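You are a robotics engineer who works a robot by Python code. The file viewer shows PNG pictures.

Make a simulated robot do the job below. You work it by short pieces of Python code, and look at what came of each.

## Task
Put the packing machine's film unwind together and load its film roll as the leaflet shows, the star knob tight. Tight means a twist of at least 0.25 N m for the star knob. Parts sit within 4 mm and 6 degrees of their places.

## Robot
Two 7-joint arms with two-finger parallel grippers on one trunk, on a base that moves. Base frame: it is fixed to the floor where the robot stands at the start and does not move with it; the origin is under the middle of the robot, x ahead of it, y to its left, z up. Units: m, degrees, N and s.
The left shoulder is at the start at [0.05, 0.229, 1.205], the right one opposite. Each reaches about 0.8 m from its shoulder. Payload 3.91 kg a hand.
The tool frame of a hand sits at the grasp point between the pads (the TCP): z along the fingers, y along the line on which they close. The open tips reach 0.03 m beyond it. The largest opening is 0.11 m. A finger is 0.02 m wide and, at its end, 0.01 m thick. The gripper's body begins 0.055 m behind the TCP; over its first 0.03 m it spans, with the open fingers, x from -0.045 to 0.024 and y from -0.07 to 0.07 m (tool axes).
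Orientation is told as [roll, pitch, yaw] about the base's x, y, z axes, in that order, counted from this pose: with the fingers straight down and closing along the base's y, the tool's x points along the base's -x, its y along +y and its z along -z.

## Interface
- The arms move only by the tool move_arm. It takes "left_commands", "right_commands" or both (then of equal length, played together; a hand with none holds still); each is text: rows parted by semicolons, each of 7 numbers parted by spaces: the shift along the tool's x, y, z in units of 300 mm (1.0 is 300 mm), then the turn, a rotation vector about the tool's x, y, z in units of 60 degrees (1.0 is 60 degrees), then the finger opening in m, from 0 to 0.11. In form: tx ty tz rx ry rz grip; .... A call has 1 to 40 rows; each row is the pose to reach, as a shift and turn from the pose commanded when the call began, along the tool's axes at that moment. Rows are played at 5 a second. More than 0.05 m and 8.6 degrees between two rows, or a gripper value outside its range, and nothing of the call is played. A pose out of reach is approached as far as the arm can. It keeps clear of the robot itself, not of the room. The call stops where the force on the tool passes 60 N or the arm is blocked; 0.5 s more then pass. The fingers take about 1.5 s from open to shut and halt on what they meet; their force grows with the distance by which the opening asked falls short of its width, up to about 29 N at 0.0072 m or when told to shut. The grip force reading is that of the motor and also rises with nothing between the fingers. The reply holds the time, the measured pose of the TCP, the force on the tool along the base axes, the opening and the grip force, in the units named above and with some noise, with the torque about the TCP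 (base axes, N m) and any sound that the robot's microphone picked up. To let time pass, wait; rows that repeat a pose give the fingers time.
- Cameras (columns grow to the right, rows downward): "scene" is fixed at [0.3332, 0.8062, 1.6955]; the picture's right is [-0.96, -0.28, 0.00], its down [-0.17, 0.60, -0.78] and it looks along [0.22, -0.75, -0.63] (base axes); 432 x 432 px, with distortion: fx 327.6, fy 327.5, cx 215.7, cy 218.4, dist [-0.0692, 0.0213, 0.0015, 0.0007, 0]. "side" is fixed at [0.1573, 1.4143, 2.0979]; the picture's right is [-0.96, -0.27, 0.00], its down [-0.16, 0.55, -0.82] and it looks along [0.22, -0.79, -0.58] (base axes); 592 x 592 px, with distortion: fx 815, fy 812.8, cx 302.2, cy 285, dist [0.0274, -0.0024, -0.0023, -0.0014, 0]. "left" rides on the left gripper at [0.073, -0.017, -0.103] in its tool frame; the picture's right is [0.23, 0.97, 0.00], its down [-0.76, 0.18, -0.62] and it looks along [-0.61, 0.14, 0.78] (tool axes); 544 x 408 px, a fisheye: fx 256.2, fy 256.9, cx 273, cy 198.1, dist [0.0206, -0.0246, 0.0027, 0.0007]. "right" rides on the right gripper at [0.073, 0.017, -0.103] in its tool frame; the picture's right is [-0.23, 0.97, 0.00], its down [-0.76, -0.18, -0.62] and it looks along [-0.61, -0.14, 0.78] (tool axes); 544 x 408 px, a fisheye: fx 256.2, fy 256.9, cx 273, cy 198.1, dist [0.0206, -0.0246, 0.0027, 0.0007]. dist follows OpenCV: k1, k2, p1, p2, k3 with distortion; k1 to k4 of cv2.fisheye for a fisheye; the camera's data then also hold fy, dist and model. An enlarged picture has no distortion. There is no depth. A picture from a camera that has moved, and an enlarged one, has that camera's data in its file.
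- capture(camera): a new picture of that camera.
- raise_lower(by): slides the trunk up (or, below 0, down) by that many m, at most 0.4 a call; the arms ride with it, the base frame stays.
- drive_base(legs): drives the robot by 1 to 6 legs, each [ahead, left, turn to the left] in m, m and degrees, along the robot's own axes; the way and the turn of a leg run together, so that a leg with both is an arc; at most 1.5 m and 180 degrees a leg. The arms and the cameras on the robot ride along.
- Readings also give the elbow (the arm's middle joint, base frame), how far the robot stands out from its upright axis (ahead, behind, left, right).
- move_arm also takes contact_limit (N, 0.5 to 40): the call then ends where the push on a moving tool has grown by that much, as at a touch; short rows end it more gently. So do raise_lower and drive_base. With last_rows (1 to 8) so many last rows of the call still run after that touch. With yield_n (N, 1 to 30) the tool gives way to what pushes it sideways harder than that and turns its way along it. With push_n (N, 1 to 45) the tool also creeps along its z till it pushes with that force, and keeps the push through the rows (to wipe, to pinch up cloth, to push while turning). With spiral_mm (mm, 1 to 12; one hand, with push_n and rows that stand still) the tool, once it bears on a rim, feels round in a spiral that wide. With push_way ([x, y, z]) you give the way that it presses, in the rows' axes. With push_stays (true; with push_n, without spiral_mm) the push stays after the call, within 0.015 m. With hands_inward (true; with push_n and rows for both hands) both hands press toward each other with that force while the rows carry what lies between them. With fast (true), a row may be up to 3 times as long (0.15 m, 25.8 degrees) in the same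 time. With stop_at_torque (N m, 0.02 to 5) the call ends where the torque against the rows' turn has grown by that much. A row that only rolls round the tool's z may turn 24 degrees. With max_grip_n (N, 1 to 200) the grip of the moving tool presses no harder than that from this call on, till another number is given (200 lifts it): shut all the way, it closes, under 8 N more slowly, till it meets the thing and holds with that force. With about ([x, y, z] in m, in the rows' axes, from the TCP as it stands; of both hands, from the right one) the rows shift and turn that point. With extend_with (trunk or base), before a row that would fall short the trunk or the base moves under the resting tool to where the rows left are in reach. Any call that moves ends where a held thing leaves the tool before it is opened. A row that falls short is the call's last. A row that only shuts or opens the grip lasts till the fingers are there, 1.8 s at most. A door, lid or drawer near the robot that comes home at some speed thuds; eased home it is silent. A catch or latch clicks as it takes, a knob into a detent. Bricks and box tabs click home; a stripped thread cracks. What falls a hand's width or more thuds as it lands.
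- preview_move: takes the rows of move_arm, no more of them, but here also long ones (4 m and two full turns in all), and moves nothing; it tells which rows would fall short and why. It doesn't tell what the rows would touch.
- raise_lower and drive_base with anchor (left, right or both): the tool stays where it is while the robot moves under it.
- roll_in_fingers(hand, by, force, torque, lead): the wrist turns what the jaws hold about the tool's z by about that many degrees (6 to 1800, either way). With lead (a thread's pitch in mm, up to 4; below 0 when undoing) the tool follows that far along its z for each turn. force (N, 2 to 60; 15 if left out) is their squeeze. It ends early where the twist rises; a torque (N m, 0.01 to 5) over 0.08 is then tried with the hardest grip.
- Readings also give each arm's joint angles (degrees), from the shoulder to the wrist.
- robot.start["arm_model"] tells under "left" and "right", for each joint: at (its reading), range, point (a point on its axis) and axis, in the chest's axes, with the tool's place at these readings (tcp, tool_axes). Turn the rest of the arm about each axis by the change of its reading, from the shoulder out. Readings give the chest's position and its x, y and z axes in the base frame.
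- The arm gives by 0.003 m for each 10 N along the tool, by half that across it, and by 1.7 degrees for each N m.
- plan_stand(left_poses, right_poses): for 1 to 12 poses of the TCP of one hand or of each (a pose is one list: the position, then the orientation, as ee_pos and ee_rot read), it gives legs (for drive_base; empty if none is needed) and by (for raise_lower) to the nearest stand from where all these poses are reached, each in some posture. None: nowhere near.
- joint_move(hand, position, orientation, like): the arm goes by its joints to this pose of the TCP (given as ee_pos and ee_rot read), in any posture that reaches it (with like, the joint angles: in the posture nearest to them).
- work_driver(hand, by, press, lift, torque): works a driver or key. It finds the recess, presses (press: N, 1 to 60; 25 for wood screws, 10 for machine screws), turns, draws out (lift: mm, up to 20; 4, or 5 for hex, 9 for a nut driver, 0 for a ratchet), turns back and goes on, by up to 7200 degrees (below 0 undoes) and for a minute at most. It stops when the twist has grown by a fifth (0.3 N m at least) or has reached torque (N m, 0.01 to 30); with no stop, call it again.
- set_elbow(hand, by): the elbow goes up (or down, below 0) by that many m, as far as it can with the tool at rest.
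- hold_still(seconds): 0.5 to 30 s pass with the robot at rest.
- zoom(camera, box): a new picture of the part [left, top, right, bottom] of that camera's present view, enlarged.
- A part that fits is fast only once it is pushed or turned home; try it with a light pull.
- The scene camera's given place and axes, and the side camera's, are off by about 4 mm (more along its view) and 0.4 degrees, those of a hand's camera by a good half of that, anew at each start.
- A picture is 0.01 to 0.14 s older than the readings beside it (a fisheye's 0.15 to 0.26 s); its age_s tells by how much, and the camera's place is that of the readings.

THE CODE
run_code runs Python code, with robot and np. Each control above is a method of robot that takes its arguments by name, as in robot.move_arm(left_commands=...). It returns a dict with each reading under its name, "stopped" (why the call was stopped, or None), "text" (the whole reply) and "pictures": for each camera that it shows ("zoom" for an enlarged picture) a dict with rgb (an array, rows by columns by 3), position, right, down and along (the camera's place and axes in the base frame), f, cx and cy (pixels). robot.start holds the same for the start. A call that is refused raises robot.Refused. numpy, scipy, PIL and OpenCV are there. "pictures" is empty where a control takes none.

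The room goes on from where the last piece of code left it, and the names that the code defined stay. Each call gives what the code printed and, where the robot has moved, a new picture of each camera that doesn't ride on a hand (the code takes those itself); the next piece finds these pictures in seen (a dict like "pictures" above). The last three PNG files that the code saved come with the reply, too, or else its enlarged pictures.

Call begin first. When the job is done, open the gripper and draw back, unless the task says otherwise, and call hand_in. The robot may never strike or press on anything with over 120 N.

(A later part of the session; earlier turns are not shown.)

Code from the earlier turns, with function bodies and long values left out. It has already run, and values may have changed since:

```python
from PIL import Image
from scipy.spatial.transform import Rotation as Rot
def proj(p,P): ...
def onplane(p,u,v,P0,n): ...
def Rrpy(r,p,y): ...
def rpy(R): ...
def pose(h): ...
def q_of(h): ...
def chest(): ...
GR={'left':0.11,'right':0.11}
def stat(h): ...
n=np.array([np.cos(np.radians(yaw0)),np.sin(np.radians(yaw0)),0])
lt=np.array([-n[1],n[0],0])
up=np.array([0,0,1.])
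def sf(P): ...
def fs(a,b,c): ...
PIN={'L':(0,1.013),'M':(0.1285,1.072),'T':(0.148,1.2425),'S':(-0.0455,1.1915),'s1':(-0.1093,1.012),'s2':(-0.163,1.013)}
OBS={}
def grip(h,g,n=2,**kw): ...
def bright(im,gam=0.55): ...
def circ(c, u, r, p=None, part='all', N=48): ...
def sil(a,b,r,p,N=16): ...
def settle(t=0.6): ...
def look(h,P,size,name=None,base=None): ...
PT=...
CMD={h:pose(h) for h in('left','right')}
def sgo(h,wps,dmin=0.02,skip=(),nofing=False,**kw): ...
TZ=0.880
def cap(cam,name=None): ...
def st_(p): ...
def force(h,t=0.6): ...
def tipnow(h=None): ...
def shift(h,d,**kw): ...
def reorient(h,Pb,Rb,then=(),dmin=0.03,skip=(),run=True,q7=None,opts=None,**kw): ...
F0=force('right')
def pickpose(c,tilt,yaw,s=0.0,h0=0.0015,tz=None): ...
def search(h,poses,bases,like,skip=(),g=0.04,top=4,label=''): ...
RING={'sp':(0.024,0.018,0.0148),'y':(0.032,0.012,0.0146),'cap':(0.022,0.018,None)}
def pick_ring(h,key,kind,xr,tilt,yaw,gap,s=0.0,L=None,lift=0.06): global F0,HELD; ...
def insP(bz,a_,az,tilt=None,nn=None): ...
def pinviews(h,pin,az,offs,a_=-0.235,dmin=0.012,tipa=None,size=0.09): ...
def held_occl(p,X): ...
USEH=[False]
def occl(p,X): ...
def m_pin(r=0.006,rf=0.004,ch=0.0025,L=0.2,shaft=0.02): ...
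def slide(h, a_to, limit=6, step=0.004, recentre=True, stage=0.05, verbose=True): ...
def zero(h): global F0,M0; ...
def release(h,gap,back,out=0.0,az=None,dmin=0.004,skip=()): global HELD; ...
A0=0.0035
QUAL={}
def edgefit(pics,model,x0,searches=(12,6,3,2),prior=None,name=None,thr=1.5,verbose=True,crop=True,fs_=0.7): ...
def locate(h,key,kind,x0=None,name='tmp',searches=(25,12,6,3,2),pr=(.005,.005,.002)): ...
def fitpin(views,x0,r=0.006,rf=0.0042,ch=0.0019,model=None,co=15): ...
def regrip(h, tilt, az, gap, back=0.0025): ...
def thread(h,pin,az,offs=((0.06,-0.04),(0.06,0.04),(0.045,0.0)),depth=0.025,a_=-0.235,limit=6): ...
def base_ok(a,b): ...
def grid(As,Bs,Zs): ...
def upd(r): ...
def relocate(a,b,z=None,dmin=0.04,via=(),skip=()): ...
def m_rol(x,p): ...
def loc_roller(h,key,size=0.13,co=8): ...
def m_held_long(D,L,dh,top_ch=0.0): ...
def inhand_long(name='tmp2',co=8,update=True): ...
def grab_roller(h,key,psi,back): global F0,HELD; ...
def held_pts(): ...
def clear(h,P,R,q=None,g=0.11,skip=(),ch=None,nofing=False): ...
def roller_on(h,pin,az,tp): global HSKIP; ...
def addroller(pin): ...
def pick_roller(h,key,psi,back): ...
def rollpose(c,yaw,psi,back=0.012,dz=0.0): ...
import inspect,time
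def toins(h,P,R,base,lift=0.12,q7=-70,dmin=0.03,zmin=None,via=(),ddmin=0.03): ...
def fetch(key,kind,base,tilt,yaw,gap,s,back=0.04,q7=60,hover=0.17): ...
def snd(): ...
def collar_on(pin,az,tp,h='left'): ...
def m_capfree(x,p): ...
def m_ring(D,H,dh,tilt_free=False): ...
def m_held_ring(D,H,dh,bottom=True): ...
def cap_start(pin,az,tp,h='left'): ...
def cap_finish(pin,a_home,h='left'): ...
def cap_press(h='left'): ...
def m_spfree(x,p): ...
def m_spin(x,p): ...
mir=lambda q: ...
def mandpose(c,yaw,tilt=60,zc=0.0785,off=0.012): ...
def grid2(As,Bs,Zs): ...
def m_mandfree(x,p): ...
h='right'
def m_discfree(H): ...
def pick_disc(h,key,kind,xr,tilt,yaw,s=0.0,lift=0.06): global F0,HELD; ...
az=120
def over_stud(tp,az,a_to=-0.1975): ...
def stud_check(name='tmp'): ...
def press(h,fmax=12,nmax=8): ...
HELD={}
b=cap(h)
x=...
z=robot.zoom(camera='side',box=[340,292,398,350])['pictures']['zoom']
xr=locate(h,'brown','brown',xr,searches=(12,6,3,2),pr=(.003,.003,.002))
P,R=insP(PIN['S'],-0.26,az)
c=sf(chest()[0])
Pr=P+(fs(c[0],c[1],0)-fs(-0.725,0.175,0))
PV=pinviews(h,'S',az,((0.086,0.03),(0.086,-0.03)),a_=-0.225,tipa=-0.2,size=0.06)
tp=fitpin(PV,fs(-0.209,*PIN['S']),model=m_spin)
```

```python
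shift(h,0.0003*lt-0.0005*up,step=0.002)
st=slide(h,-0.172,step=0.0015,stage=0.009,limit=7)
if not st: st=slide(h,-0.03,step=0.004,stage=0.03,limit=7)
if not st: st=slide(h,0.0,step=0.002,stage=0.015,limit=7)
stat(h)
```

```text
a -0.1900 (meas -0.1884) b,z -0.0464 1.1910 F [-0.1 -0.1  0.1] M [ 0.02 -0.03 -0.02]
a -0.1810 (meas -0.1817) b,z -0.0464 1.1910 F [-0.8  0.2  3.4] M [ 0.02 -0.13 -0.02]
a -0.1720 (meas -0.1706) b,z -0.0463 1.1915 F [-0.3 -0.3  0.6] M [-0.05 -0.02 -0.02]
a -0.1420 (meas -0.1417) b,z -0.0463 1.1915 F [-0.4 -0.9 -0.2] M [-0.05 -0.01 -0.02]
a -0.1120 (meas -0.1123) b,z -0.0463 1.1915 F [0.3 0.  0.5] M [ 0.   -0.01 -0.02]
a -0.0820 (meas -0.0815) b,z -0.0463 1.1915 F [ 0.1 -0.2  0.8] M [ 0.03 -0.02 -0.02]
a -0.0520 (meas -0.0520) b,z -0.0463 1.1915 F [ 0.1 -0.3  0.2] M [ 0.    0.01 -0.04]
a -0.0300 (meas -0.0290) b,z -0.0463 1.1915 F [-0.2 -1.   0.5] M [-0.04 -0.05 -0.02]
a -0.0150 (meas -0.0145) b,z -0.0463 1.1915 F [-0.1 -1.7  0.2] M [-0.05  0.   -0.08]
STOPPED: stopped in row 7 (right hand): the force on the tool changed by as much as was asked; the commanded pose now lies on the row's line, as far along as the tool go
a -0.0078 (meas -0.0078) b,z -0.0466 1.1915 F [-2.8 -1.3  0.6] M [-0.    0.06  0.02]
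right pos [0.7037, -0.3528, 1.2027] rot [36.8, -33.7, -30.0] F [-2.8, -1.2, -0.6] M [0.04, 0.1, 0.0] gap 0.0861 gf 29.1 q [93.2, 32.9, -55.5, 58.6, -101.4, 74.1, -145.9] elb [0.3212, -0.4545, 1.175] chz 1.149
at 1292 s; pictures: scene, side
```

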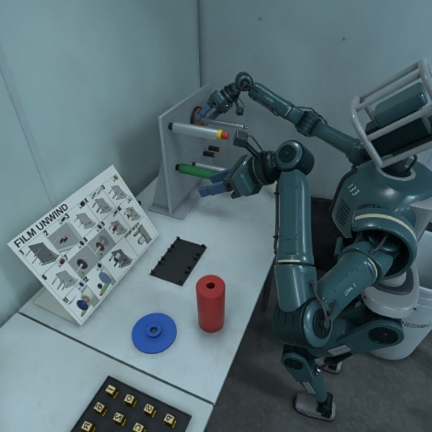

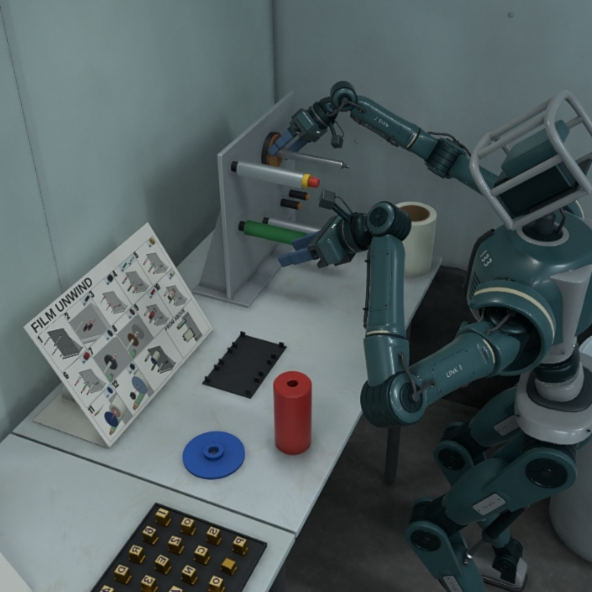

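```python
a0=tipnow(h)[1][0];press(h,8,4)
shift(h,(a0-0.0003-tipnow(h)[1][0])*n,step=0.002)
grip(h,0.094,2);grip(h,0.108,2);HELD={}
P,R=CMD[h];o=np.cos(np.radians(az))*lt+np.sin(np.radians(az))*up
sgo(h,[(P-0.025*n,R),(P-0.08*n+0.02*o,R),(P-0.25*n+0.02*o,R)],dmin=0.004,step=0.02,skip=('plate','discs'))
OBS['discs']=('cyl',fs(A0-0.02,*PIN['S']),fs(A0,*PIN['S']),0.05)
z=robot.zoom(camera='side',box=[250,100,350,200])['pictures']['zoom'];Image.fromarray(bright(z['rgb'],0.7)).save('b.png')
```

```text
cmd -0.0068 meas -0.0077 [-7.  -0.3 -2. ]
cmd -0.0058 meas -0.0078 [-8.4 -0.7 -0.6]
chk [(0.025, 'pinS', 'cam', 0), (0.076, 'film', 'upper', 0), (0.119, 'rolT', 'finger', 0)] ikerr 0.0000 margin 24 j4 q [  89.   67.  -45.  120.  -88.   83. -114.] n 14
right pos [0.4554, -0.3301, 1.2207] rot [37.3, -34.1, -30.2] F [1.1, -0.6, -0.5] M [0.0, 0.01, 0.01] gap 0.108 gf 0.1 q [87.3, 67.5, -44.3, 119.9, -88.3, 83.0, -114.5] elb [0.1713, -0.5658, 1.158] chz 1.1505
at 1301 s; pictures: scene, side, b.png
```

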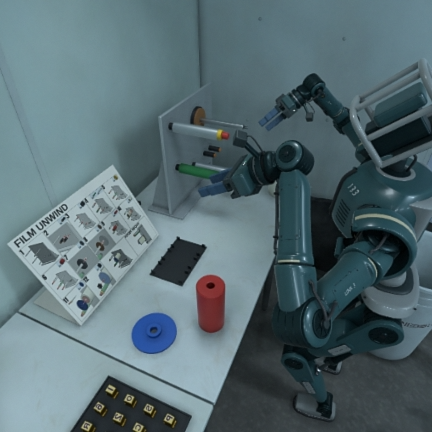

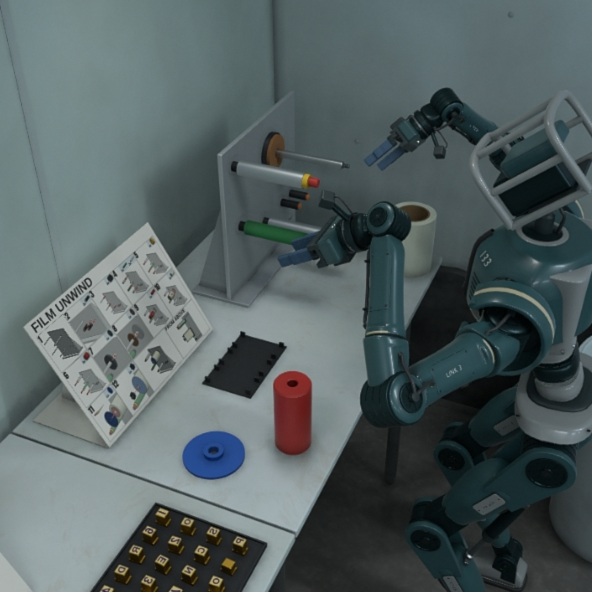

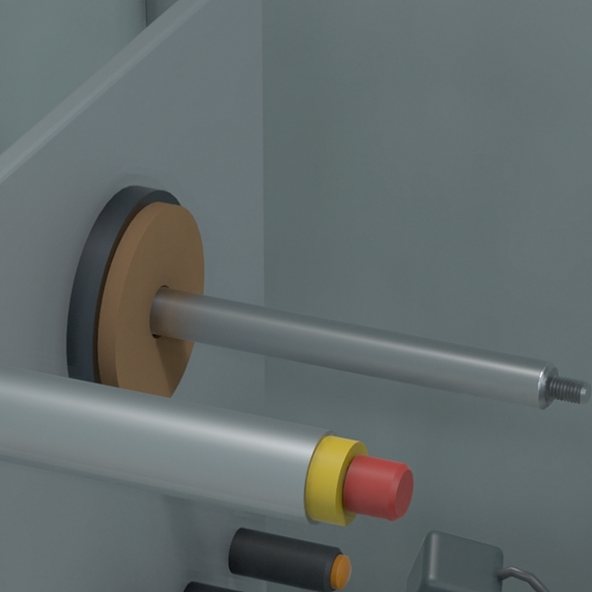

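```python
RING['mand']=(0.0752,0.16,0.024)
def fakeheld(kind,tilt,g,Ltop,L):
    t=np.radians(tilt);ax=np.array([-np.sin(t),0,np.cos(t)]);top=np.array(g)-Ltop*ax
    return {'h':'right','kind':kind,'ax':ax,'top':top,'tip':top+L*ax,'L':L}
q=q_of(h)
for yaw in [-7,10]:
    P,R=mandpose(PT['mand'],yaw,zc=0.08)
    search(h,[(P-0.1*R[:,2]+[0,0,0.05],R),(P-0.1*R[:,2],R),(P,R),(P+[0,0,0.15],R)],grid2([-1.02,-0.96],[0.66,0.76,0.84],[1.06,1.13]),[80,50,-60,100,-130,70,50],skip=('mand',),g=0.1,top=3,label='pick y%d'%yaw)
HELD=fakeheld('mand',60,[0,0,0.012],0.08,0.16)
for az_ in [100,120,140]:
    ps=[insP(PIN['S'],-0.24,az_),insP(PIN['S'],-0.016,az_)]
    search(h,ps,grid([-0.84,-0.8,-0.76],[0.19,0.23],[1.12,1.19]),[*q[:2],-55,*q[3:]],skip=('pinS','plate','discs'),g=0.075,top=3,label='az %d'%az_)
HELD={}
```

```text
pick y-7 (-1.02, 0.84, 1.06) ((0.063, 'table', 'finger'), 'm 22 j5 q6 56', array([  81.,   55.,  -60.,  107., -133.,   72.,   48.]), array([  90.,   41.,  -61.,   81., -130.,   69.,   36.]))
pick y-7 (-0.96, 0.84, 1.06) ((0.063, 'table', 'finger'), 'm 20 j5 q6 60', array([  82.,   63.,  -60.,  121., -130.,   76.,   54.]), array([  90.,   50.,  -61.,   97., -128.,   74.,   43.]))
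pick y-7 (-1.02, 0.76, 1.06) ((0.063, 'table', 'finger'), 'm 14 j5 q6 63', array([  81.,   43.,  -60.,  107., -140.,   82.,   55.]), array([  90.,   31.,  -61.,   81., -137.,   74.,   42.]))
pick y10 (-1.02, 0.76, 1.06) ((0.063, 'table', 'finger'), 'm 33 j5 q6 48', array([  81.,   53.,  -60.,  104., -121.,   62.,   34.]), array([  90.,   37.,  -61.,   79., -119.,   62.,   23.]))
pick y10 (-1.02, 0.84, 1.06) ((0.063, 'table', 'finger'), 'm 41 j4 q6 43', array([  81.,   63.,  -60.,  101., -110.,   56.,   22.]), array([  91.,   45.,  -62.,   76., -109.,   59.,   12.]))
pick y10 (-1.02, 0.84, 1.13) ((0.063, 'table', 'finger'), 'm 39 j5 q6 35', array([  71.,   65.,  -60.,  103., -117.,   47.,   25.]), array([  82.,   48.,  -61.,   81., -114.,   52.,   15.]))
az 100 (-0.76, 0.19, 1.19) ((0.117, 'film', 'held'), 'm 18 j6 q6 87', array([  91.,   61.,  -55.,  120.,  -93.,   97., -120.]), array([  95.,   32.,  -64.,   63., -106.,   87., -150.]))
az 100 (-0.76, 0.23, 1.19) ((0.117, 'film', 'held'), 'm 17 j7 q6 87', array([  91.,   68.,  -55.,  119.,  -90.,   95., -127.]), array([  96.,   36.,  -64.,   61., -104.,   87., -155.]))
az 100 (-0.76, 0.23, 1.12) ((0.097, 'film', 'fore'), 'm 11 j6 q6 92', array([ 102.,   61.,  -55.,  110.,  -86.,  104., -128.]), array([ 105.,   30.,  -65.,   49., -103.,   92., -159.]))
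az 120 (-0.76, 0.19, 1.19) ((0.112, 'film', 'finger'), 'm 24 j7 q6 77', array([  87.,   72.,  -55.,  120.,  -81.,   77., -121.]), array([  92.,   38.,  -62.,   62.,  -90.,   77., -148.]))
az 120 (-0.76, 0.19, 1.12) ((0.091, 'film', 'fore'), 'm 21 j7 q6 83', array([  99.,   66.,  -55.,  112.,  -77.,   87., -120.]), array([ 102.,   33.,  -63.,   52.,  -88.,   83., -151.]))
az 120 (-0.76, 0.23, 1.19) ((0.112, 'film', 'finger'), 'm 18 j7 q6 77', array([  86.,   78.,  -55.,  117.,  -77.,   77., -129.]), array([  93.,   40.,  -62.,   59.,  -88.,   78., -154.]))
az 140 (-0.76, 0.19, 1.12) ((0.078, 'film', 'fore'), 'm 23 j7 q6 67', array([  91.,   75.,  -55.,  113.,  -64.,   67., -122.]), array([  97.,   38.,  -61.,   54.,  -72.,   74., -149.]))
az 140 (-0.76, 0.19, 1.19) ((0.106, 'film', 'finger'), 'm 22 j7 q6 57', array([  79.,   82.,  -55.,  120.,  -66.,   57., -127.]), array([  87.,   43.,  -60.,   62.,  -73.,   67., -150.]))
az 140 (-0.76, 0.23, 1.12) ((0.076, 'film', 'fore'), 'm 17 j7 q6 70', array([  91.,   80.,  -55.,  109.,  -59.,   70., -130.]), array([  98.,   40.,  -62.,   48.,  -70.,   77., -155.]))
at 1301 s; pictures: none, as the robot has not moved
```

```python
relocate(-1.01,0.76,1.15,via=[(-0.82,0.27),(-1.01,0.45)])
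P,R=mandpose(PT['mand'],10,zc=0.08);GR[h]=0.105
reorient(h,P-0.12*R[:,2]+[0,0,0.12],R,q7=30)
relocate(-1.01,0.76,1.08)
sgo(h,(P-0.09*R[:,2]+[0,0,0.02],R),dmin=0.02,al=0)
def m_mand(x,p):
    b=np.array([x[0],x[1],x[2]]);H,r,ch,rh=0.16,0.0376,0.003,0.0118;c=b+[0,0,H]
    return [circ(c,up,r-ch),circ(c-ch*up,up,r,p,'near'),circ(b+0.0005*up,up,r,p,'near'),sil(b+0.01*up,c-0.01*up,r,p,12),circ(c,up,rh,N=24)]
settle();b=cap(h,'r');z=look(h,np.array([*PT['mand'][:2],TZ+0.085]),0.15,base=b)
x=edgefit([st_(z)],m_mand,[*PT['mand'][:2],TZ],searches=(12,6,3,2),prior=[.005,.005,.002],name='tmp');print(x,QUAL,PT['mand'])
x2=edgefit([st_(z)],m_mandfree,[*x[:2],0.16,0.0378,0.003,0.012,0.001],searches=(4,3,2),prior=[.005,.005,.004,.001,.001,.002,.001],name='tmp2',thr=1.0);print(x2,QUAL)
```

```text
drive check (0.071, 'pinS', 'finger', 'right')
base [-1.0095  0.7531  1.1513] -6.39
0 with ok 0.109 0.0 [84. 76. 80. 24. 38. 33. 65.] [  67.   53.  -43.  112. -126.   70.   33.]
right pos [0.3822, 0.286, 1.1456] rot [-0.5, 59.9, -170.3] F [0.1, -0.4, -0.3] M [0.01, -0.01, 0.01] gap 0.1053 gf 0.1 q [67.4, 53.0, -43.6, 112.3, -125.9, 70.0, 33.2] elb [0.0271, 0.0824, 1.0904] chz 1.1526
drive check (0.062, 'mand', 'finger', 'right')
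base [-1.0095  0.7543  1.078 ] -6.39
chk [(0.042, 'mand', 'finger', 2), (0.128, 'table', 'finger', 2), (0.192, 'blue', 'finger', 2)] ikerr 0.0000 margin 33 j4 q [  64.   51.  -47.  109. -131.   64.   33.] n 3
right pos [0.4065, 0.2895, 1.0291] rot [0.0, 60.0, -170.4] F [-0.2, 0.5, 0.0] M [0.02, -0.01, -0.03] gap 0.1053 gf 0.0 q [63.8, 50.6, -47.0, 108.4, -131.6, 64.3, 33.4] elb [0.031, 0.0925, 0.9992] chz 1.078
fit n,medres [(121, 144, 0.32)]
[0.4929 0.303  0.8842] {'frac': np.float64(0.8402777777777778), 'res': 0.3230381049879256} (np.float64(0.49319302680773613), np.float64(0.3046460239736762), 0.16, 0.0375)
fit n,medres [(129, 144, 0.29)]
[0.4977 0.3042 0.1605 0.039  0.0032 0.0121 0.0012] {'frac': np.float64(0.8958333333333334), 'res': 0.28824923829128374}
at 1314 s; pictures: scene, side, r.png, tmp.png, tmp2.png
```

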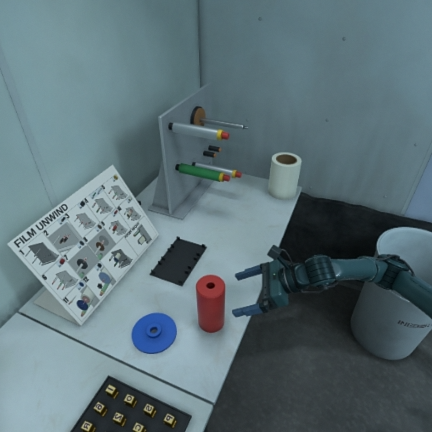

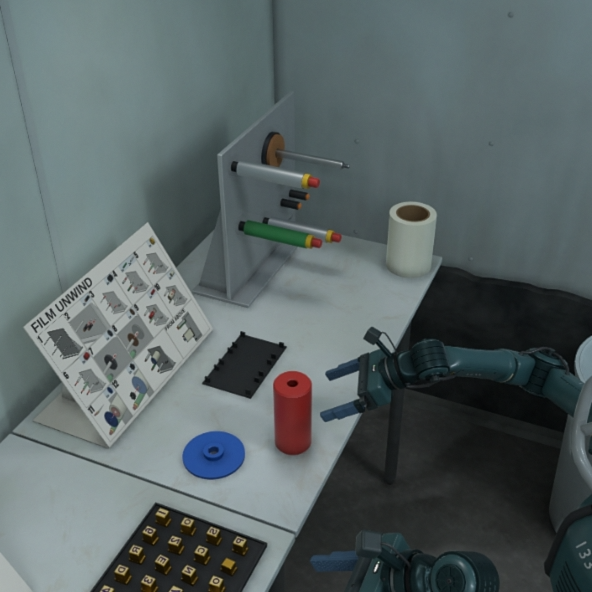

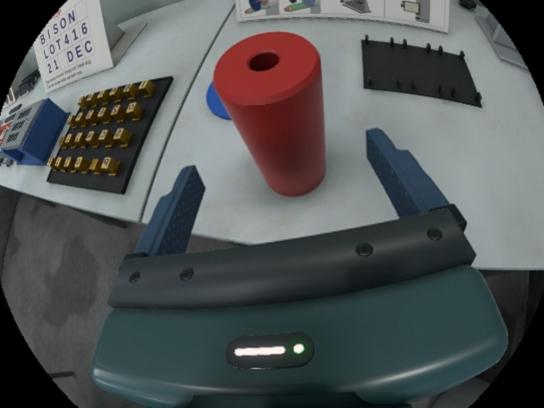

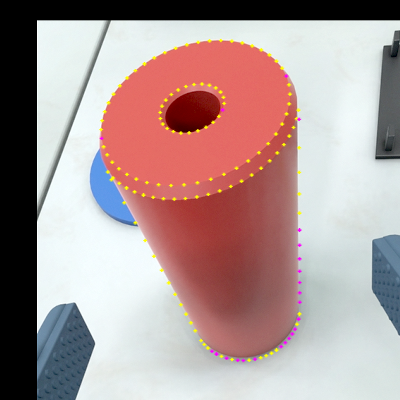

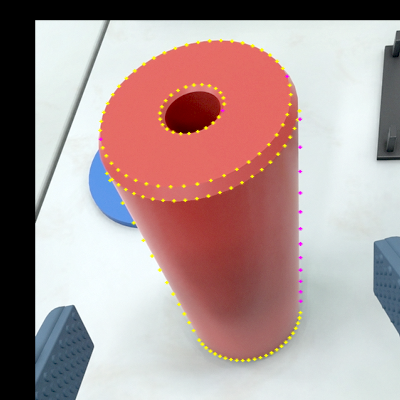

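```python
def m_mand3(x,p):
    b=np.array([x[0],x[1],TZ]);H,ch,rh,cb=x[2:6];r=0.0377;c=b+[0,0,H]
    return [circ(c,up,r-ch),circ(c-ch*up,up,r,p,'near'),circ(b+cb*up,up,r,p,'near'),sil(b+0.01*up,c-0.01*up,r,p,20),circ(c,up,rh,N=24)]
x3=edgefit([st_(z)],m_mand3,[0.4935,0.3035,0.165,0.003,0.0118,0.002],searches=(4,3,2),prior=[.005,.005,.008,.001,.002,.003],name='tmp',thr=1.0);print(x3,QUAL)
s_=robot.zoom(camera='side',box=[245,365,340,460])['pictures']['zoom'];Image.fromarray(bright(s_['rgb'],0.7)).save('b.png')
x4=edgefit([s_],m_mand3,[0.4935,0.3035,0.165,0.003,0.0118,0.002],searches=(25,6,3,2),prior=[.01,.01,.008,.001,.002,.003],name='tmp2',thr=1.0);print(x4,QUAL)
```

```text
fit n,medres [(129, 160, 0.19)]
[ 0.4957  0.3038  0.162   0.0024  0.012  -0.0155] {'frac': np.float64(0.80625), 'res': 0.1906940766251894}
Traceback (most recent call last):
  File "code191", line 6, in <module>
    x4=edgefit([s_],m_mand3,[0.4935,0.3035,0.165,0.003,0.0118,0.002],searches=(25,6,3,2),prior=[.01,.01,.008,.001,.002,.003],name='tmp2',thr=1.0);print(x4,QUAL)
  File "code91", line 4, in edgefit
    x=np.array(x0,float);x00=x.copy();pics=[corr(p) for p in pics]
                                            ~~~~^^^
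  File "code17", line 27, in corr
    he=HE[p['cam']] if he is None else he
          ~^^^^^^^
KeyError: 'cam'
at 1314 s; pictures: tmp.png, b.png
```

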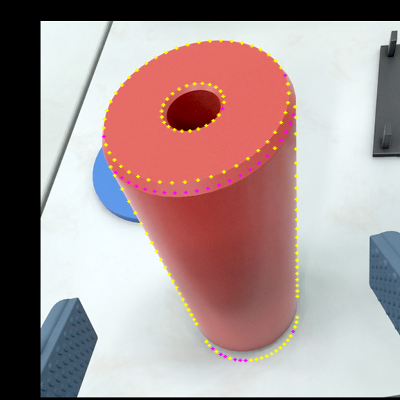

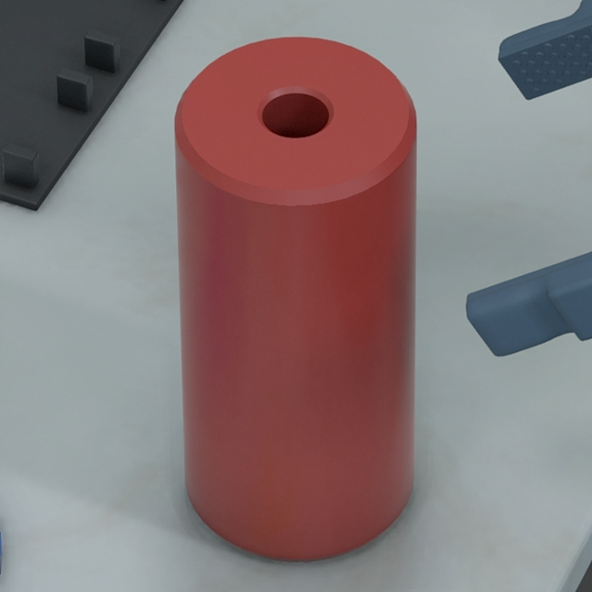

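```python
def m_mand4(x,p):
    b=np.array([x[0],x[1],TZ]);H,r=x[2:4];ch=0.003;c=b+[0,0,H]
    return [circ(c,up,r-ch),circ(c-ch*up,up,r,p,'near'),circ(b+ch*up,up,r,p,'near'),sil(b+0.01*up,c-0.01*up,r,p,20),circ(c,up,0.0118,N=24)]
x3=edgefit([z],m_mand4,[0.4957,0.3038,0.162,0.038],searches=(3,2,2),prior=[.005,.005,.008,.001],name='tmp',thr=1.0);print(x3,QUAL)
mc=np.array([0.495,0.3038]);OBS['mand']=('cyl',np.array([*mc,TZ]),np.array([*mc,TZ+0.162]),0.038)
P,R=mandpose(mc,10,zc=0.081);zero(h)
sgo(h,(P,R),dmin=0.003,step=0.008,al=0,contact_limit=4)
settle();b=cap(h,'r')
```

```text
fit n,medres [(151, 160, 0.63)]
[0.4964 0.3039 0.1615 0.0385] {'frac': np.float64(0.94375), 'res': 0.6344510082165209}
chk [(0.01, 'mand', 'body', 5), (0.064, 'table', 'finger', 5), (0.09, 'blue', 'finger', 5)] ikerr 0.0000 margin 27 j5 q [  63.   39.  -52.   90. -137.   53.   28.] n 6
right pos [0.4844, 0.3017, 0.9651] rot [-0.1, 60.0, -170.4] F [-0.5, -0.4, -0.9] M [-0.04, 0.0, -0.01] gap 0.1053 gf 0.0 q [62.2, 39.1, -51.3, 89.4, -137.6, 53.6, 27.5] elb [0.0723, 0.1335, 0.9691] chz 1.078
at 1322 s; pictures: scene, side, tmp.png, r.png
```

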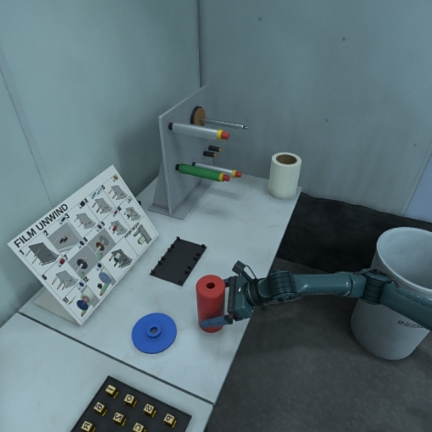

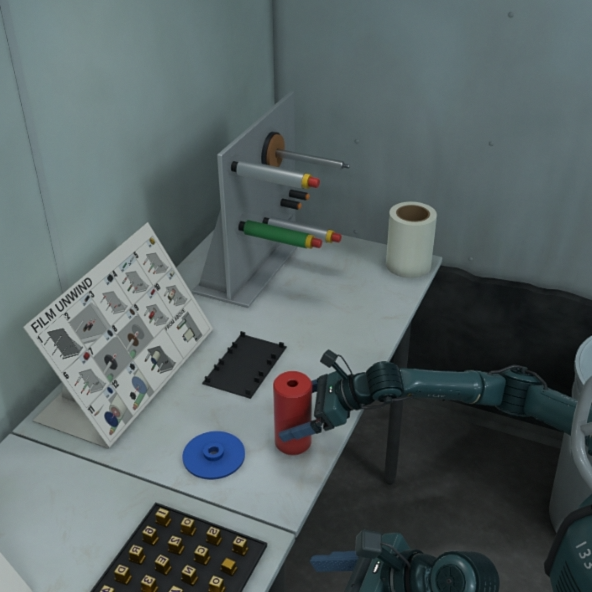

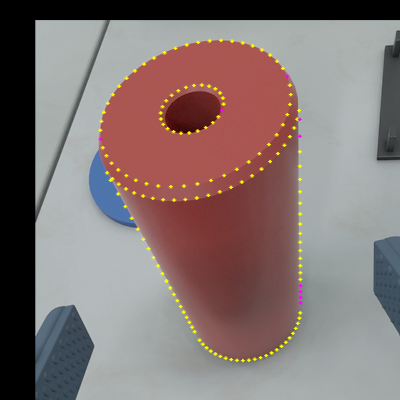

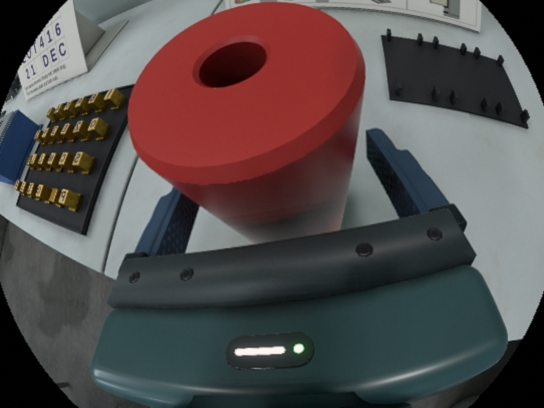

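```python
zero(h);grip(h,0.085,2);grip(h,0.079,2);grip(h,0.0,4);print((force(h)-F0).round(1));stat(h)
P,R=CMD[h];RING['mand']=(0.0755,0.162,0.0236)
HELD={'h':h,'kind':'mand','ax':R.T@(-up),'top':R.T@(np.array([*mc,TZ+0.162])-P),'L':0.162};HELD['top'][1]=0;HELD['tip']=HELD['top']+0.162*HELD['ax'];OBS.pop('mand');print(HELD)
def m_held_mand(x,p):
    P,R=p['tcp'],p['R'];a0=HELD['ax'];e1=np.array([0,1.,0]);e2=np.cross(e1,a0)
    u=a0+x[3]*e1+x[4]*e2;u=R@u/np.linalg.norm(u);a=P+R@x[:3];r,ch,rh=x[5:8]
    return [sil(a+0.008*u,a+0.12*u,r,p,30),circ(a,u,r-ch,N=60),circ(a+ch*u,u,r,p,'near',N=60),circ(a,u,rh,N=32)]
def inhand_mand(name='tmp',shape=(0.0378,0.003,0.0118),ps=(0.0003,0.0005,0.0005),co=6):
    settle();b=cap(h)
    x=edgefit([b],m_held_mand,[*HELD['top'],0,0,*shape],searches=(co,3,2),prior=[.003,.003,.003,.03,.03,*ps],name=name,thr=1.2)
    a0=HELD['ax'];e1=np.array([0,1.,0]);u=a0+x[3]*e1+x[4]*np.cross(e1,a0);u/=np.linalg.norm(u);tip=x[:3]+HELD['L']*u
    print('top',x[:3],'moved',((x[:3]-HELD['top'])*1000).round(1),'tip moved mm',((tip-HELD['tip'])*1000).round(1),'turn deg',np.degrees(x[3:5]).round(2),'shape',x[5:].round(5),QUAL)
    return x
xm0=inhand_mand()
```

```text
[-0.1  0.3 -0.2]
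right pos [0.4843, 0.3016, 0.9652] rot [-0.1, 60.0, -170.4] F [0.3, 0.2, 0.5] M [-0.01, 0.02, -0.03] gap 0.0746 gf 28.5 q [62.2, 39.1, -51.3, 89.4, -137.6, 53.6, 27.5] elb [0.0734, 0.1345, 0.9701] chz 1.078
{'h': 'right', 'kind': 'mand', 'ax': array([-0.866, -0.   ,  0.5  ]), 'top': array([ 0.0701,  0.    , -0.0285]), 'L': 0.162, 'tip': array([-0.0701, -0.    ,  0.0525])}
fit n,medres [(163, 168, 0.35)]
top [ 0.0706 -0.0002 -0.0296] moved [ 0.5 -0.2 -1.1] tip moved mm [ 1.5 -0.7  0.6] turn deg [-0.19  0.72] shape [0.0378 0.003  0.0117] {'frac': np.float64(0.9702380952380952), 'res': 0.347034983766421}
at 1329 s; pictures: scene, side, tmp.png
```

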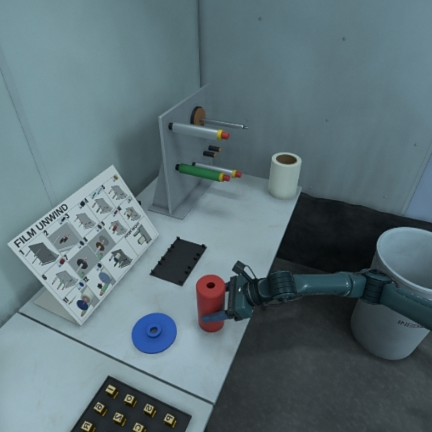

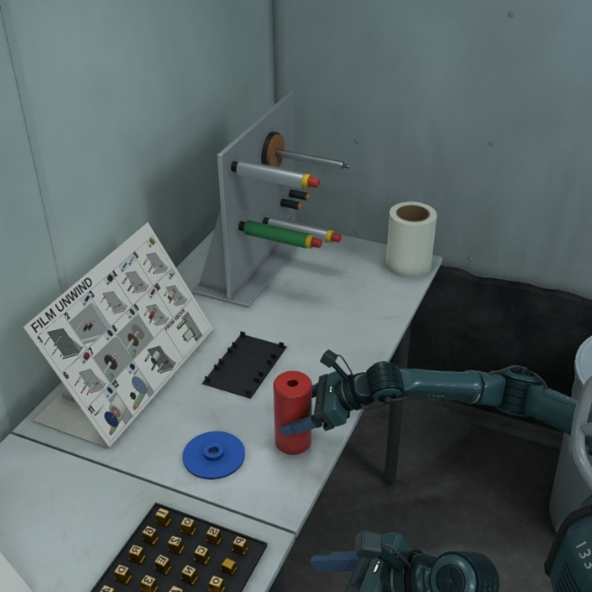

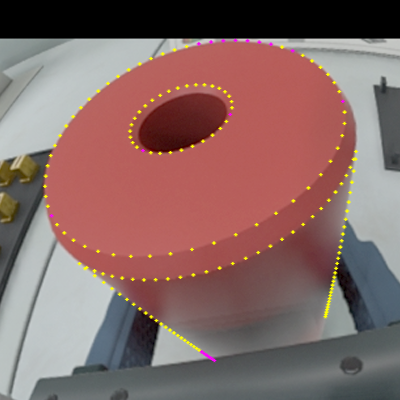

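```python
HELD['top']=np.array([0.0704,-0.0001,-0.0293]);HELD['tip']=HELD['top']+0.162*HELD['ax']
shift(h,[0,0,0.015],step=0.005)
sgo(h,(CMD[h][0]+[0,0,0.17]-0.05*n,CMD[h][1]),dmin=0.01,quiet=True)
relocate(-1.01,0.76,1.16)
az=120;P,R=insP(PIN['S'],-0.24,az)
c=sf(chest()[0]);Pr=P+(fs(c[0],c[1],0)-fs(-0.765,0.19,0))
reorient(h,Pr,R,q7=-115)
xm1=inhand_mand();print(((xm1-xm0)[:3]*1000).round(2),np.degrees((xm1-xm0)[3:5]).round(2))
```

```text
chk [(0.035, 'table', 'held', 0), (0.067, 'blue', 'held', 0), (0.126, 'rack', 'held', 0)] ikerr 0.0000 margin 29 j5 q [  82.   39.  -46.   94. -125.   77.   27.] n 9
drive check (0.184, 'table', 'held', 'right')
base [-1.0078  0.7542  1.1586] -6.39
0 with ok 0.245 0.0 [85. 65. 79. 28. 42. 29. 52.] [  83.   67.  -43.  116.  -82.   86. -120.]
right pos [0.2461, 0.2785, 1.2003] rot [33.8, -25.7, -23.3] F [-0.1, 0.0, -4.3] M [0.0, 0.02, 0.01] gap 0.0746 gf 29.3 q [82.7, 67.0, -42.8, 116.3, -81.5, 86.6, -119.7] elb [-0.0321, 0.0473, 1.156] chz 1.1586
fit n,medres [(166, 169, 0.26)]
top [ 0.0706 -0.0002 -0.0297] moved [ 0.2 -0.1 -0.4] tip moved mm [ 1.3 -0.4  1.4] turn deg [-0.12  0.73] shape [0.0378 0.003  0.0118] {'frac': np.float64(0.9822485207100592), 'res': 0.25925334772458375}
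[ 0.01 -0.   -0.07] [0.07 0.01]
at 1338 s; pictures: scene, side, tmp.png
```

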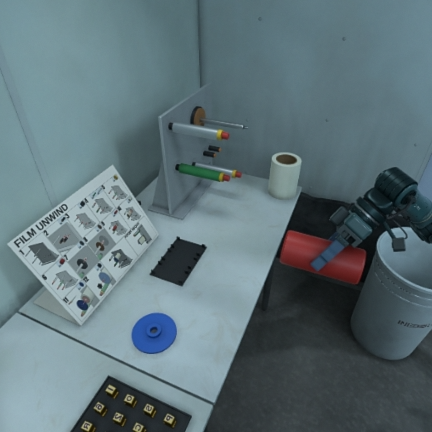

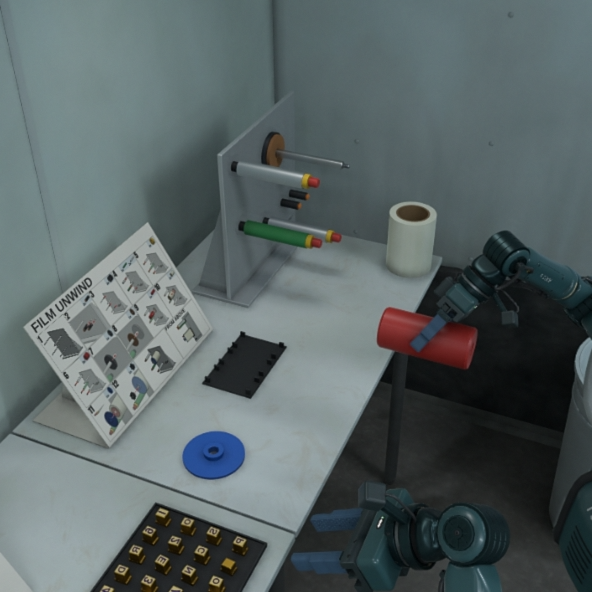

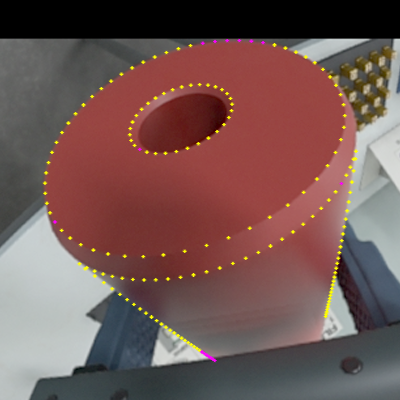

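```python
relocate(-0.77,0.19,1.17,via=[(-0.95,0.45),(-0.84,0.24)])
b=cap(h);P0,R0=b['tcp'],b['R'];c_,s_=np.cos(np.radians(az)),np.sin(np.radians(az))
er=c_*lt+s_*up;et=-s_*lt+c_*up;tipw=P0+R0@HELD['tip']
im=b['rgb'].copy();USEH[0]=True
for r_ in [0.0,0.05,0.1,0.15]:
  for t_ in [-0.12,-0.08,0.08,0.12]:
    for da in [0.02,-0.05]:
        X=tipw+da*n-r_*er-t_*et;uv=proj(b,X)[0];o=occl(b,X[None])[0]
        print(r_,t_,da,uv.round(0),'hidden' if o else 'visible',end=' | ')
    print()
USEH[0]=False;Image.fromarray(im).save('r.png')
```

```text
drive check (0.04, 'pinS', 'held', 'right')
base [-0.7696  0.182   1.1703] -6.13
0.0 -0.12 0.02 [183. 242.] hidden | 0.0 -0.12 -0.05 [140. 224.] visible | 
0.0 -0.08 0.02 [218. 237.] visible | 0.0 -0.08 -0.05 [181. 216.] hidden | 
0.0 0.08 0.02 [385. 208.] hidden | 0.0 0.08 -0.05 [405. 176.] hidden | 
0.0 0.12 0.02 [422. 201.] hidden | 0.0 0.12 -0.05 [453. 167.] visible | 
0.05 -0.12 0.02 [183. 197.] hidden | 0.05 -0.12 -0.05 [145. 168.] visible | 
0.05 -0.08 0.02 [216. 190.] hidden | 0.05 -0.08 -0.05 [184. 158.] hidden | 
0.05 0.08 0.02 [371. 161.] hidden | 0.05 0.08 -0.05 [383. 117.] visible | 
0.05 0.12 0.02 [407. 155.] visible | 0.05 0.12 -0.05 [428. 112.] visible | 
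0.1 -0.12 0.02 [185. 158.] hidden | 0.1 -0.12 -0.05 [152. 124.] hidden | 
0.1 -0.08 0.02 [216. 150.] hidden | 0.1 -0.08 -0.05 [187. 112.] hidden | 
0.1 0.08 0.02 [358. 121.] hidden | 0.1 0.08 -0.05 [363.  74.] hidden | 
0.1 0.12 0.02 [391. 117.] visible | 0.1 0.12 -0.05 [404.  70.] visible | 
0.15 -0.12 0.02 [187. 125.] hidden | 0.15 -0.12 -0.05 [159.  89.] hidden | 
0.15 -0.08 0.02 [216. 116.] hidden | 0.15 -0.08 -0.05 [192.  77.] hidden | 
0.15 0.08 0.02 [345.  89.] hidden | 0.15 0.08 -0.05 [346.  42.] hidden | 
0.15 0.12 0.02 [377.  85.] visible | 0.15 0.12 -0.05 [383.  39.] visible |
at 1345 s; pictures: scene, side, r.png
```

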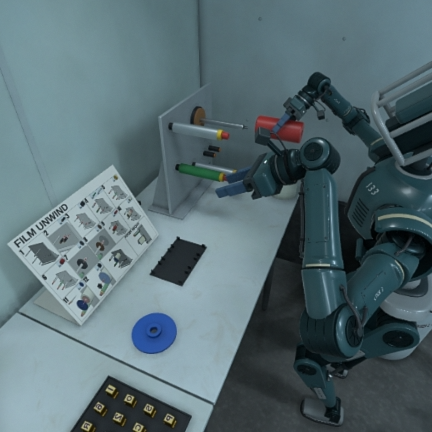

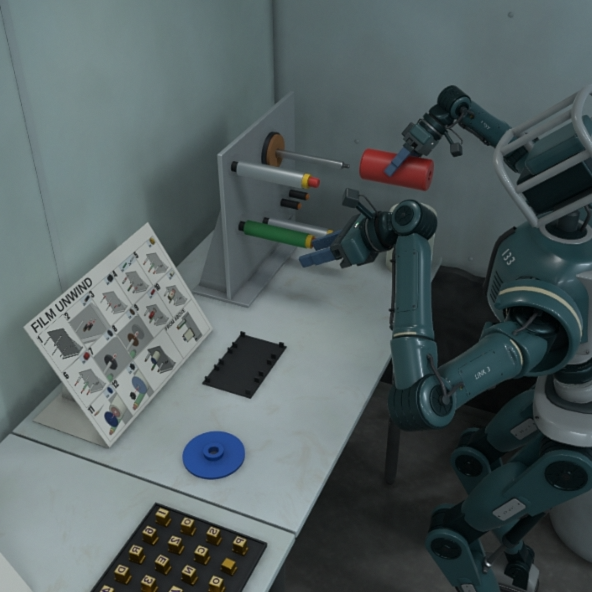

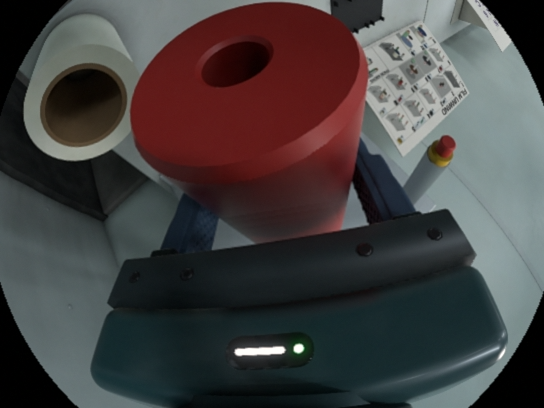

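```python
PV=pinviews(h,'S',az,((0.06,0.118),),a_=-0.23,tipa=-0.2,size=0.06)+pinviews(h,'S',az,((0.075,0.108),),a_=-0.17,tipa=-0.2,size=0.06)
tp=fitpin(PV,fs(-0.2088,*PIN['S']),model=m_spin);print(PIN['S'])
for z in PV:
    xs=edgefit([st_(z)],m_spin,fs(-0.2088,*PIN['S']),searches=(12,3,2),prior=[.003]*3,verbose=False,thr=1.0);print(sf(onplane(z,*proj(z,xs)[0],fs(-0.2088,0,0),n)))
```

```text
chk [(0.031, 'pinS', 'held', 1), (0.106, 'film', 'held', 6), (0.158, 'capL', 'held', 0)] ikerr 0.0000 margin 27 j7 q [  75.   82.  -42.  104.  -72.   83. -145.] n 7
chk [(0.084, 'pinS', 'held', 1), (0.11, 'film', 'held', 0), (0.16, 'discs', 'held', 3)] ikerr 0.0000 margin 25 j7 q [  81.   68.  -43.   90.  -81.   89. -147.] n 4
  view [-0.2088 -0.046   1.1893] frac 0.00 res 9.00
  view [-0.2088 -0.046   1.1893] frac 0.00 res 9.00
Traceback (most recent call last):
  File "code196", line 2, in <module>
    tp=fitpin(PV,fs(-0.2088,*PIN['S']),model=m_spin);print(PIN['S'])
  File "code92", line 13, in fitpin
    L_=np.array([sf(onplane(z,u,v,fs(a_,0,0),n)) for z,u,v in obs]);w=np.ones(len(obs));w[-1]=2
                                                                                        ~^^^^
IndexError: index -1 is out of bounds for axis 0 with size 0
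at 1350 s; pictures: scene, side, tmp.png
```

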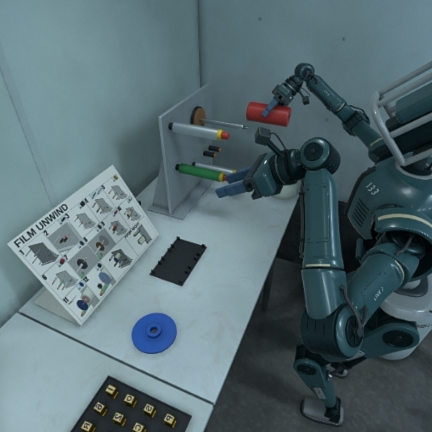

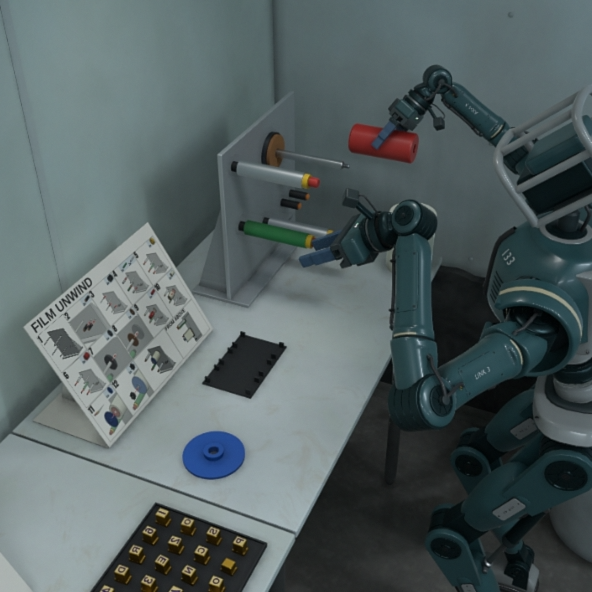

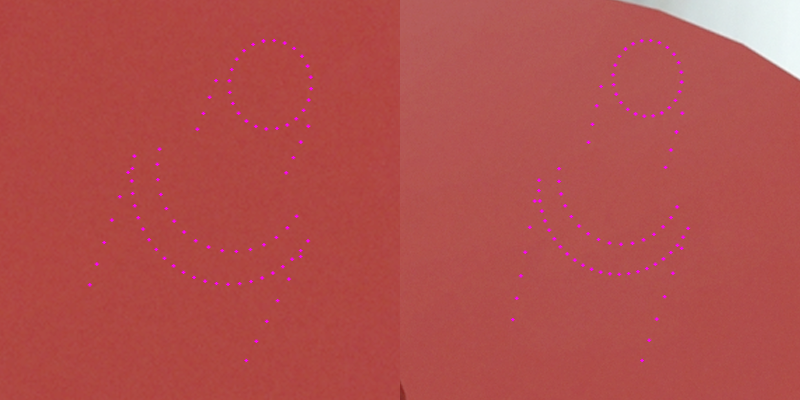

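```python
b=cap(h,'r');print(tipnow(h),proj(b,fs(-0.2088,*PIN['S'])),az,er,et,c_,s_)
```

```text
(array([-0.1767, -0.2039,  1.238 ]), array([-0.17  , -0.177 ,  1.2003])) [[308.4425  12.4088]] 120 [-0.064  -0.4959  0.866 ] [-0.1108 -0.8589 -0.5   ] -0.4999999999999998 0.8660254037844387
at 1350 s; pictures: r.png
```

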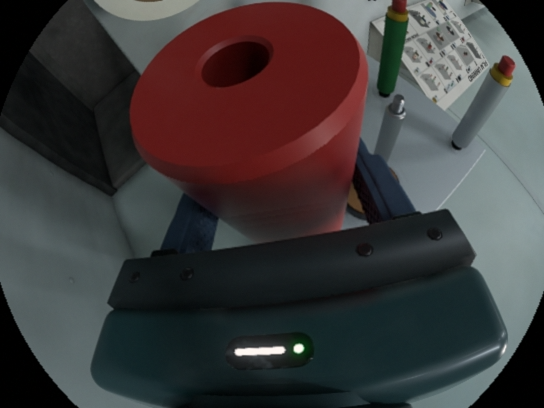

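```python
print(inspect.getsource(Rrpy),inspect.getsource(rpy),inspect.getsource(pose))
import types
used=set()
def names(c):
    s=set(c.co_names)
    for k in c.co_consts:
        if isinstance(k,types.CodeType): s|=names(k)
    return s
for k,f in list(globals().items()):
    if isinstance(f,types.FunctionType) and f.__globals__ is globals(): used|=names(f.__code__)
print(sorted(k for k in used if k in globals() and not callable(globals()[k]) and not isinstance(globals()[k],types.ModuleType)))
```

```text
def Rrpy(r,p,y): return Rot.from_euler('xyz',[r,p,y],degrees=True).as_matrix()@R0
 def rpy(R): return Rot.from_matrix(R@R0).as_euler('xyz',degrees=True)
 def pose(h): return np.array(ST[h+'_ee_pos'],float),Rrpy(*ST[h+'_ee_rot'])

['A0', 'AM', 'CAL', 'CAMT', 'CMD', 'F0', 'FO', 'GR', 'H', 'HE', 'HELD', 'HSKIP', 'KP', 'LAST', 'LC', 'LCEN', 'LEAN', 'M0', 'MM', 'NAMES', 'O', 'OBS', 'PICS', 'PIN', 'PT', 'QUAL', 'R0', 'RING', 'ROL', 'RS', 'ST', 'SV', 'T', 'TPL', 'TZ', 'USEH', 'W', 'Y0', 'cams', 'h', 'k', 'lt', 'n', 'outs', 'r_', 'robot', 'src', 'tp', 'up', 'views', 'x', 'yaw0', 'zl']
at 1350 s; pictures: none, as the robot has not moved
```

```python
R0=np.diag([-1.,1,-1])
settle();print(tipnow(h),np.degrees(Rot.from_matrix(pose(h)[1]@CMD[h][1].T).magnitude()),np.degrees(Rot.from_matrix(pose('left')[1]@CMD['left'][1].T).magnitude()))
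bb=cap(h);PV=[look(h,fs(-0.2,*PIN['S']),0.06,base=bb)]
PV+=pinviews(h,'S',az,((0.06,0.118),),a_=-0.23,tipa=-0.2,size=0.06)
tp=fitpin(PV,fs(-0.2088,*PIN['S']),model=m_spin);print(PIN['S'])
for z in PV:
    xs=edgefit([st_(z)],m_spin,fs(-0.2088,*PIN['S']),searches=(12,3,2),prior=[.003]*3,verbose=False,thr=1.0);print(sf(onplane(z,*proj(z,xs)[0],fs(-0.2088,0,0),n)))
```

```text
(array([-0.1694, -0.1762,  1.2015]), array([-0.17  , -0.177 ,  1.2003])) 0.21436365051584896 0.11271966677206967
chk [(0.084, 'pinS', 'held', 0), (0.106, 'film', 'held', 3), (0.175, 'discs', 'held', 0)] ikerr 0.0000 margin 26 j7 q [  73.   82.  -40.  104.  -73.   83. -145.] n 4
  view [-0.2084 -0.0451  1.1876] frac 1.00 res 0.34
  view [-0.209  -0.0471  1.1895] frac 1.00 res 0.27
tip [-0.2111 -0.0481  1.1896] spread mm [[0.6, -0.8], [-0.3, 0.4]]
(-0.046, 1.1893)
[-0.2088 -0.0455  1.1878]
[-0.2088 -0.0469  1.1894]
at 1352 s; pictures: scene, side, tmp.png
```

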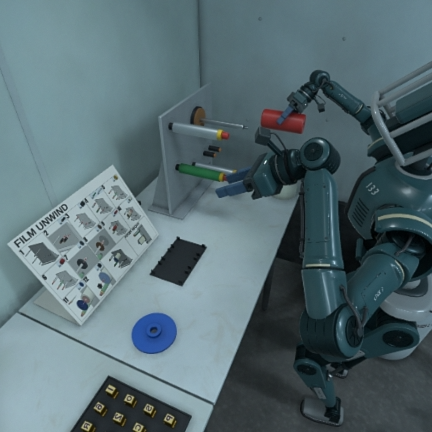

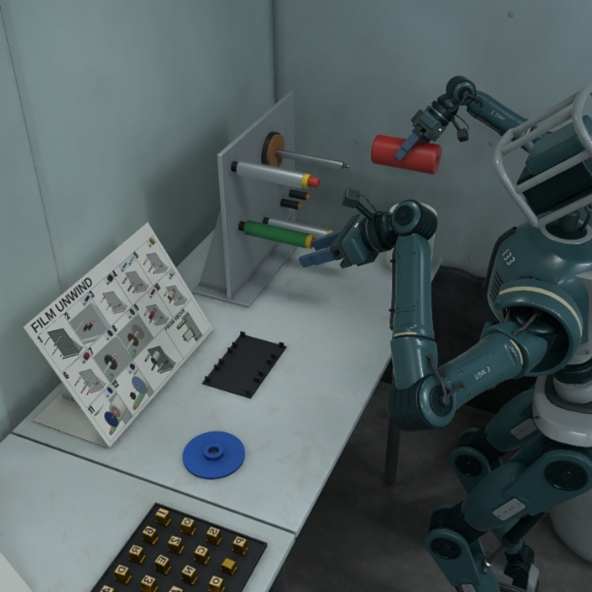

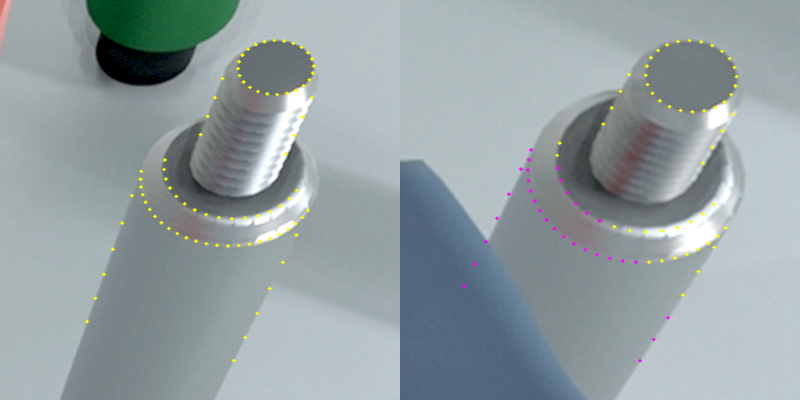

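```python
tp=np.array([-0.2088,-0.0465,1.1892])
sgo(h,[insP(tp[1:],-0.23,az),insP(tp[1:],-0.216,az)],dmin=0.003,step=0.015,al=0,quiet=True)
zz=robot.zoom(camera='side',box=[315,125,395,205])['pictures']['zoom'];Image.fromarray(bright(zz['rgb'],0.7)).save('a.png')
zero(h);st=slide(h,-0.197,step=0.002,limit=3)
if not st: st=slide(h,-0.175,step=0.0012,stage=0.0055,limit=6)
```

```text
chk [(0.021, 'pinS', 'held', 4), (0.107, 'film', 'held', 0), (0.136, 'colL', 'held', 7)] ikerr 0.0000 margin 28 j4 q [  80.   63.  -44.  113.  -86.   86. -121.] n 8
a -0.1970 (meas -0.1982) b,z -0.0465 1.1892 F [-0.2 -0.1 -0. ] M [-0.02  0.01 -0.04]
a -0.1915 (meas -0.1927) b,z -0.0465 1.1892 F [0.3 0.2 0. ] M [-0.02  0.07  0.  ]
a -0.1860 (meas -0.1870) b,z -0.0465 1.1892 F [-0.1  0.3  0.1] M [0.01 0.01 0.  ]
a -0.1805 (meas -0.1804) b,z -0.0465 1.1892 F [ 0.1 -0.  -0.1] M [ 0.03 -0.   -0.08]
a -0.1750 (meas -0.1759) b,z -0.0465 1.1892 F [ 0.5 -0.6  0.4] M [-0.03 -0.02 -0.03]
at 1368 s; pictures: scene, side, a.png
```

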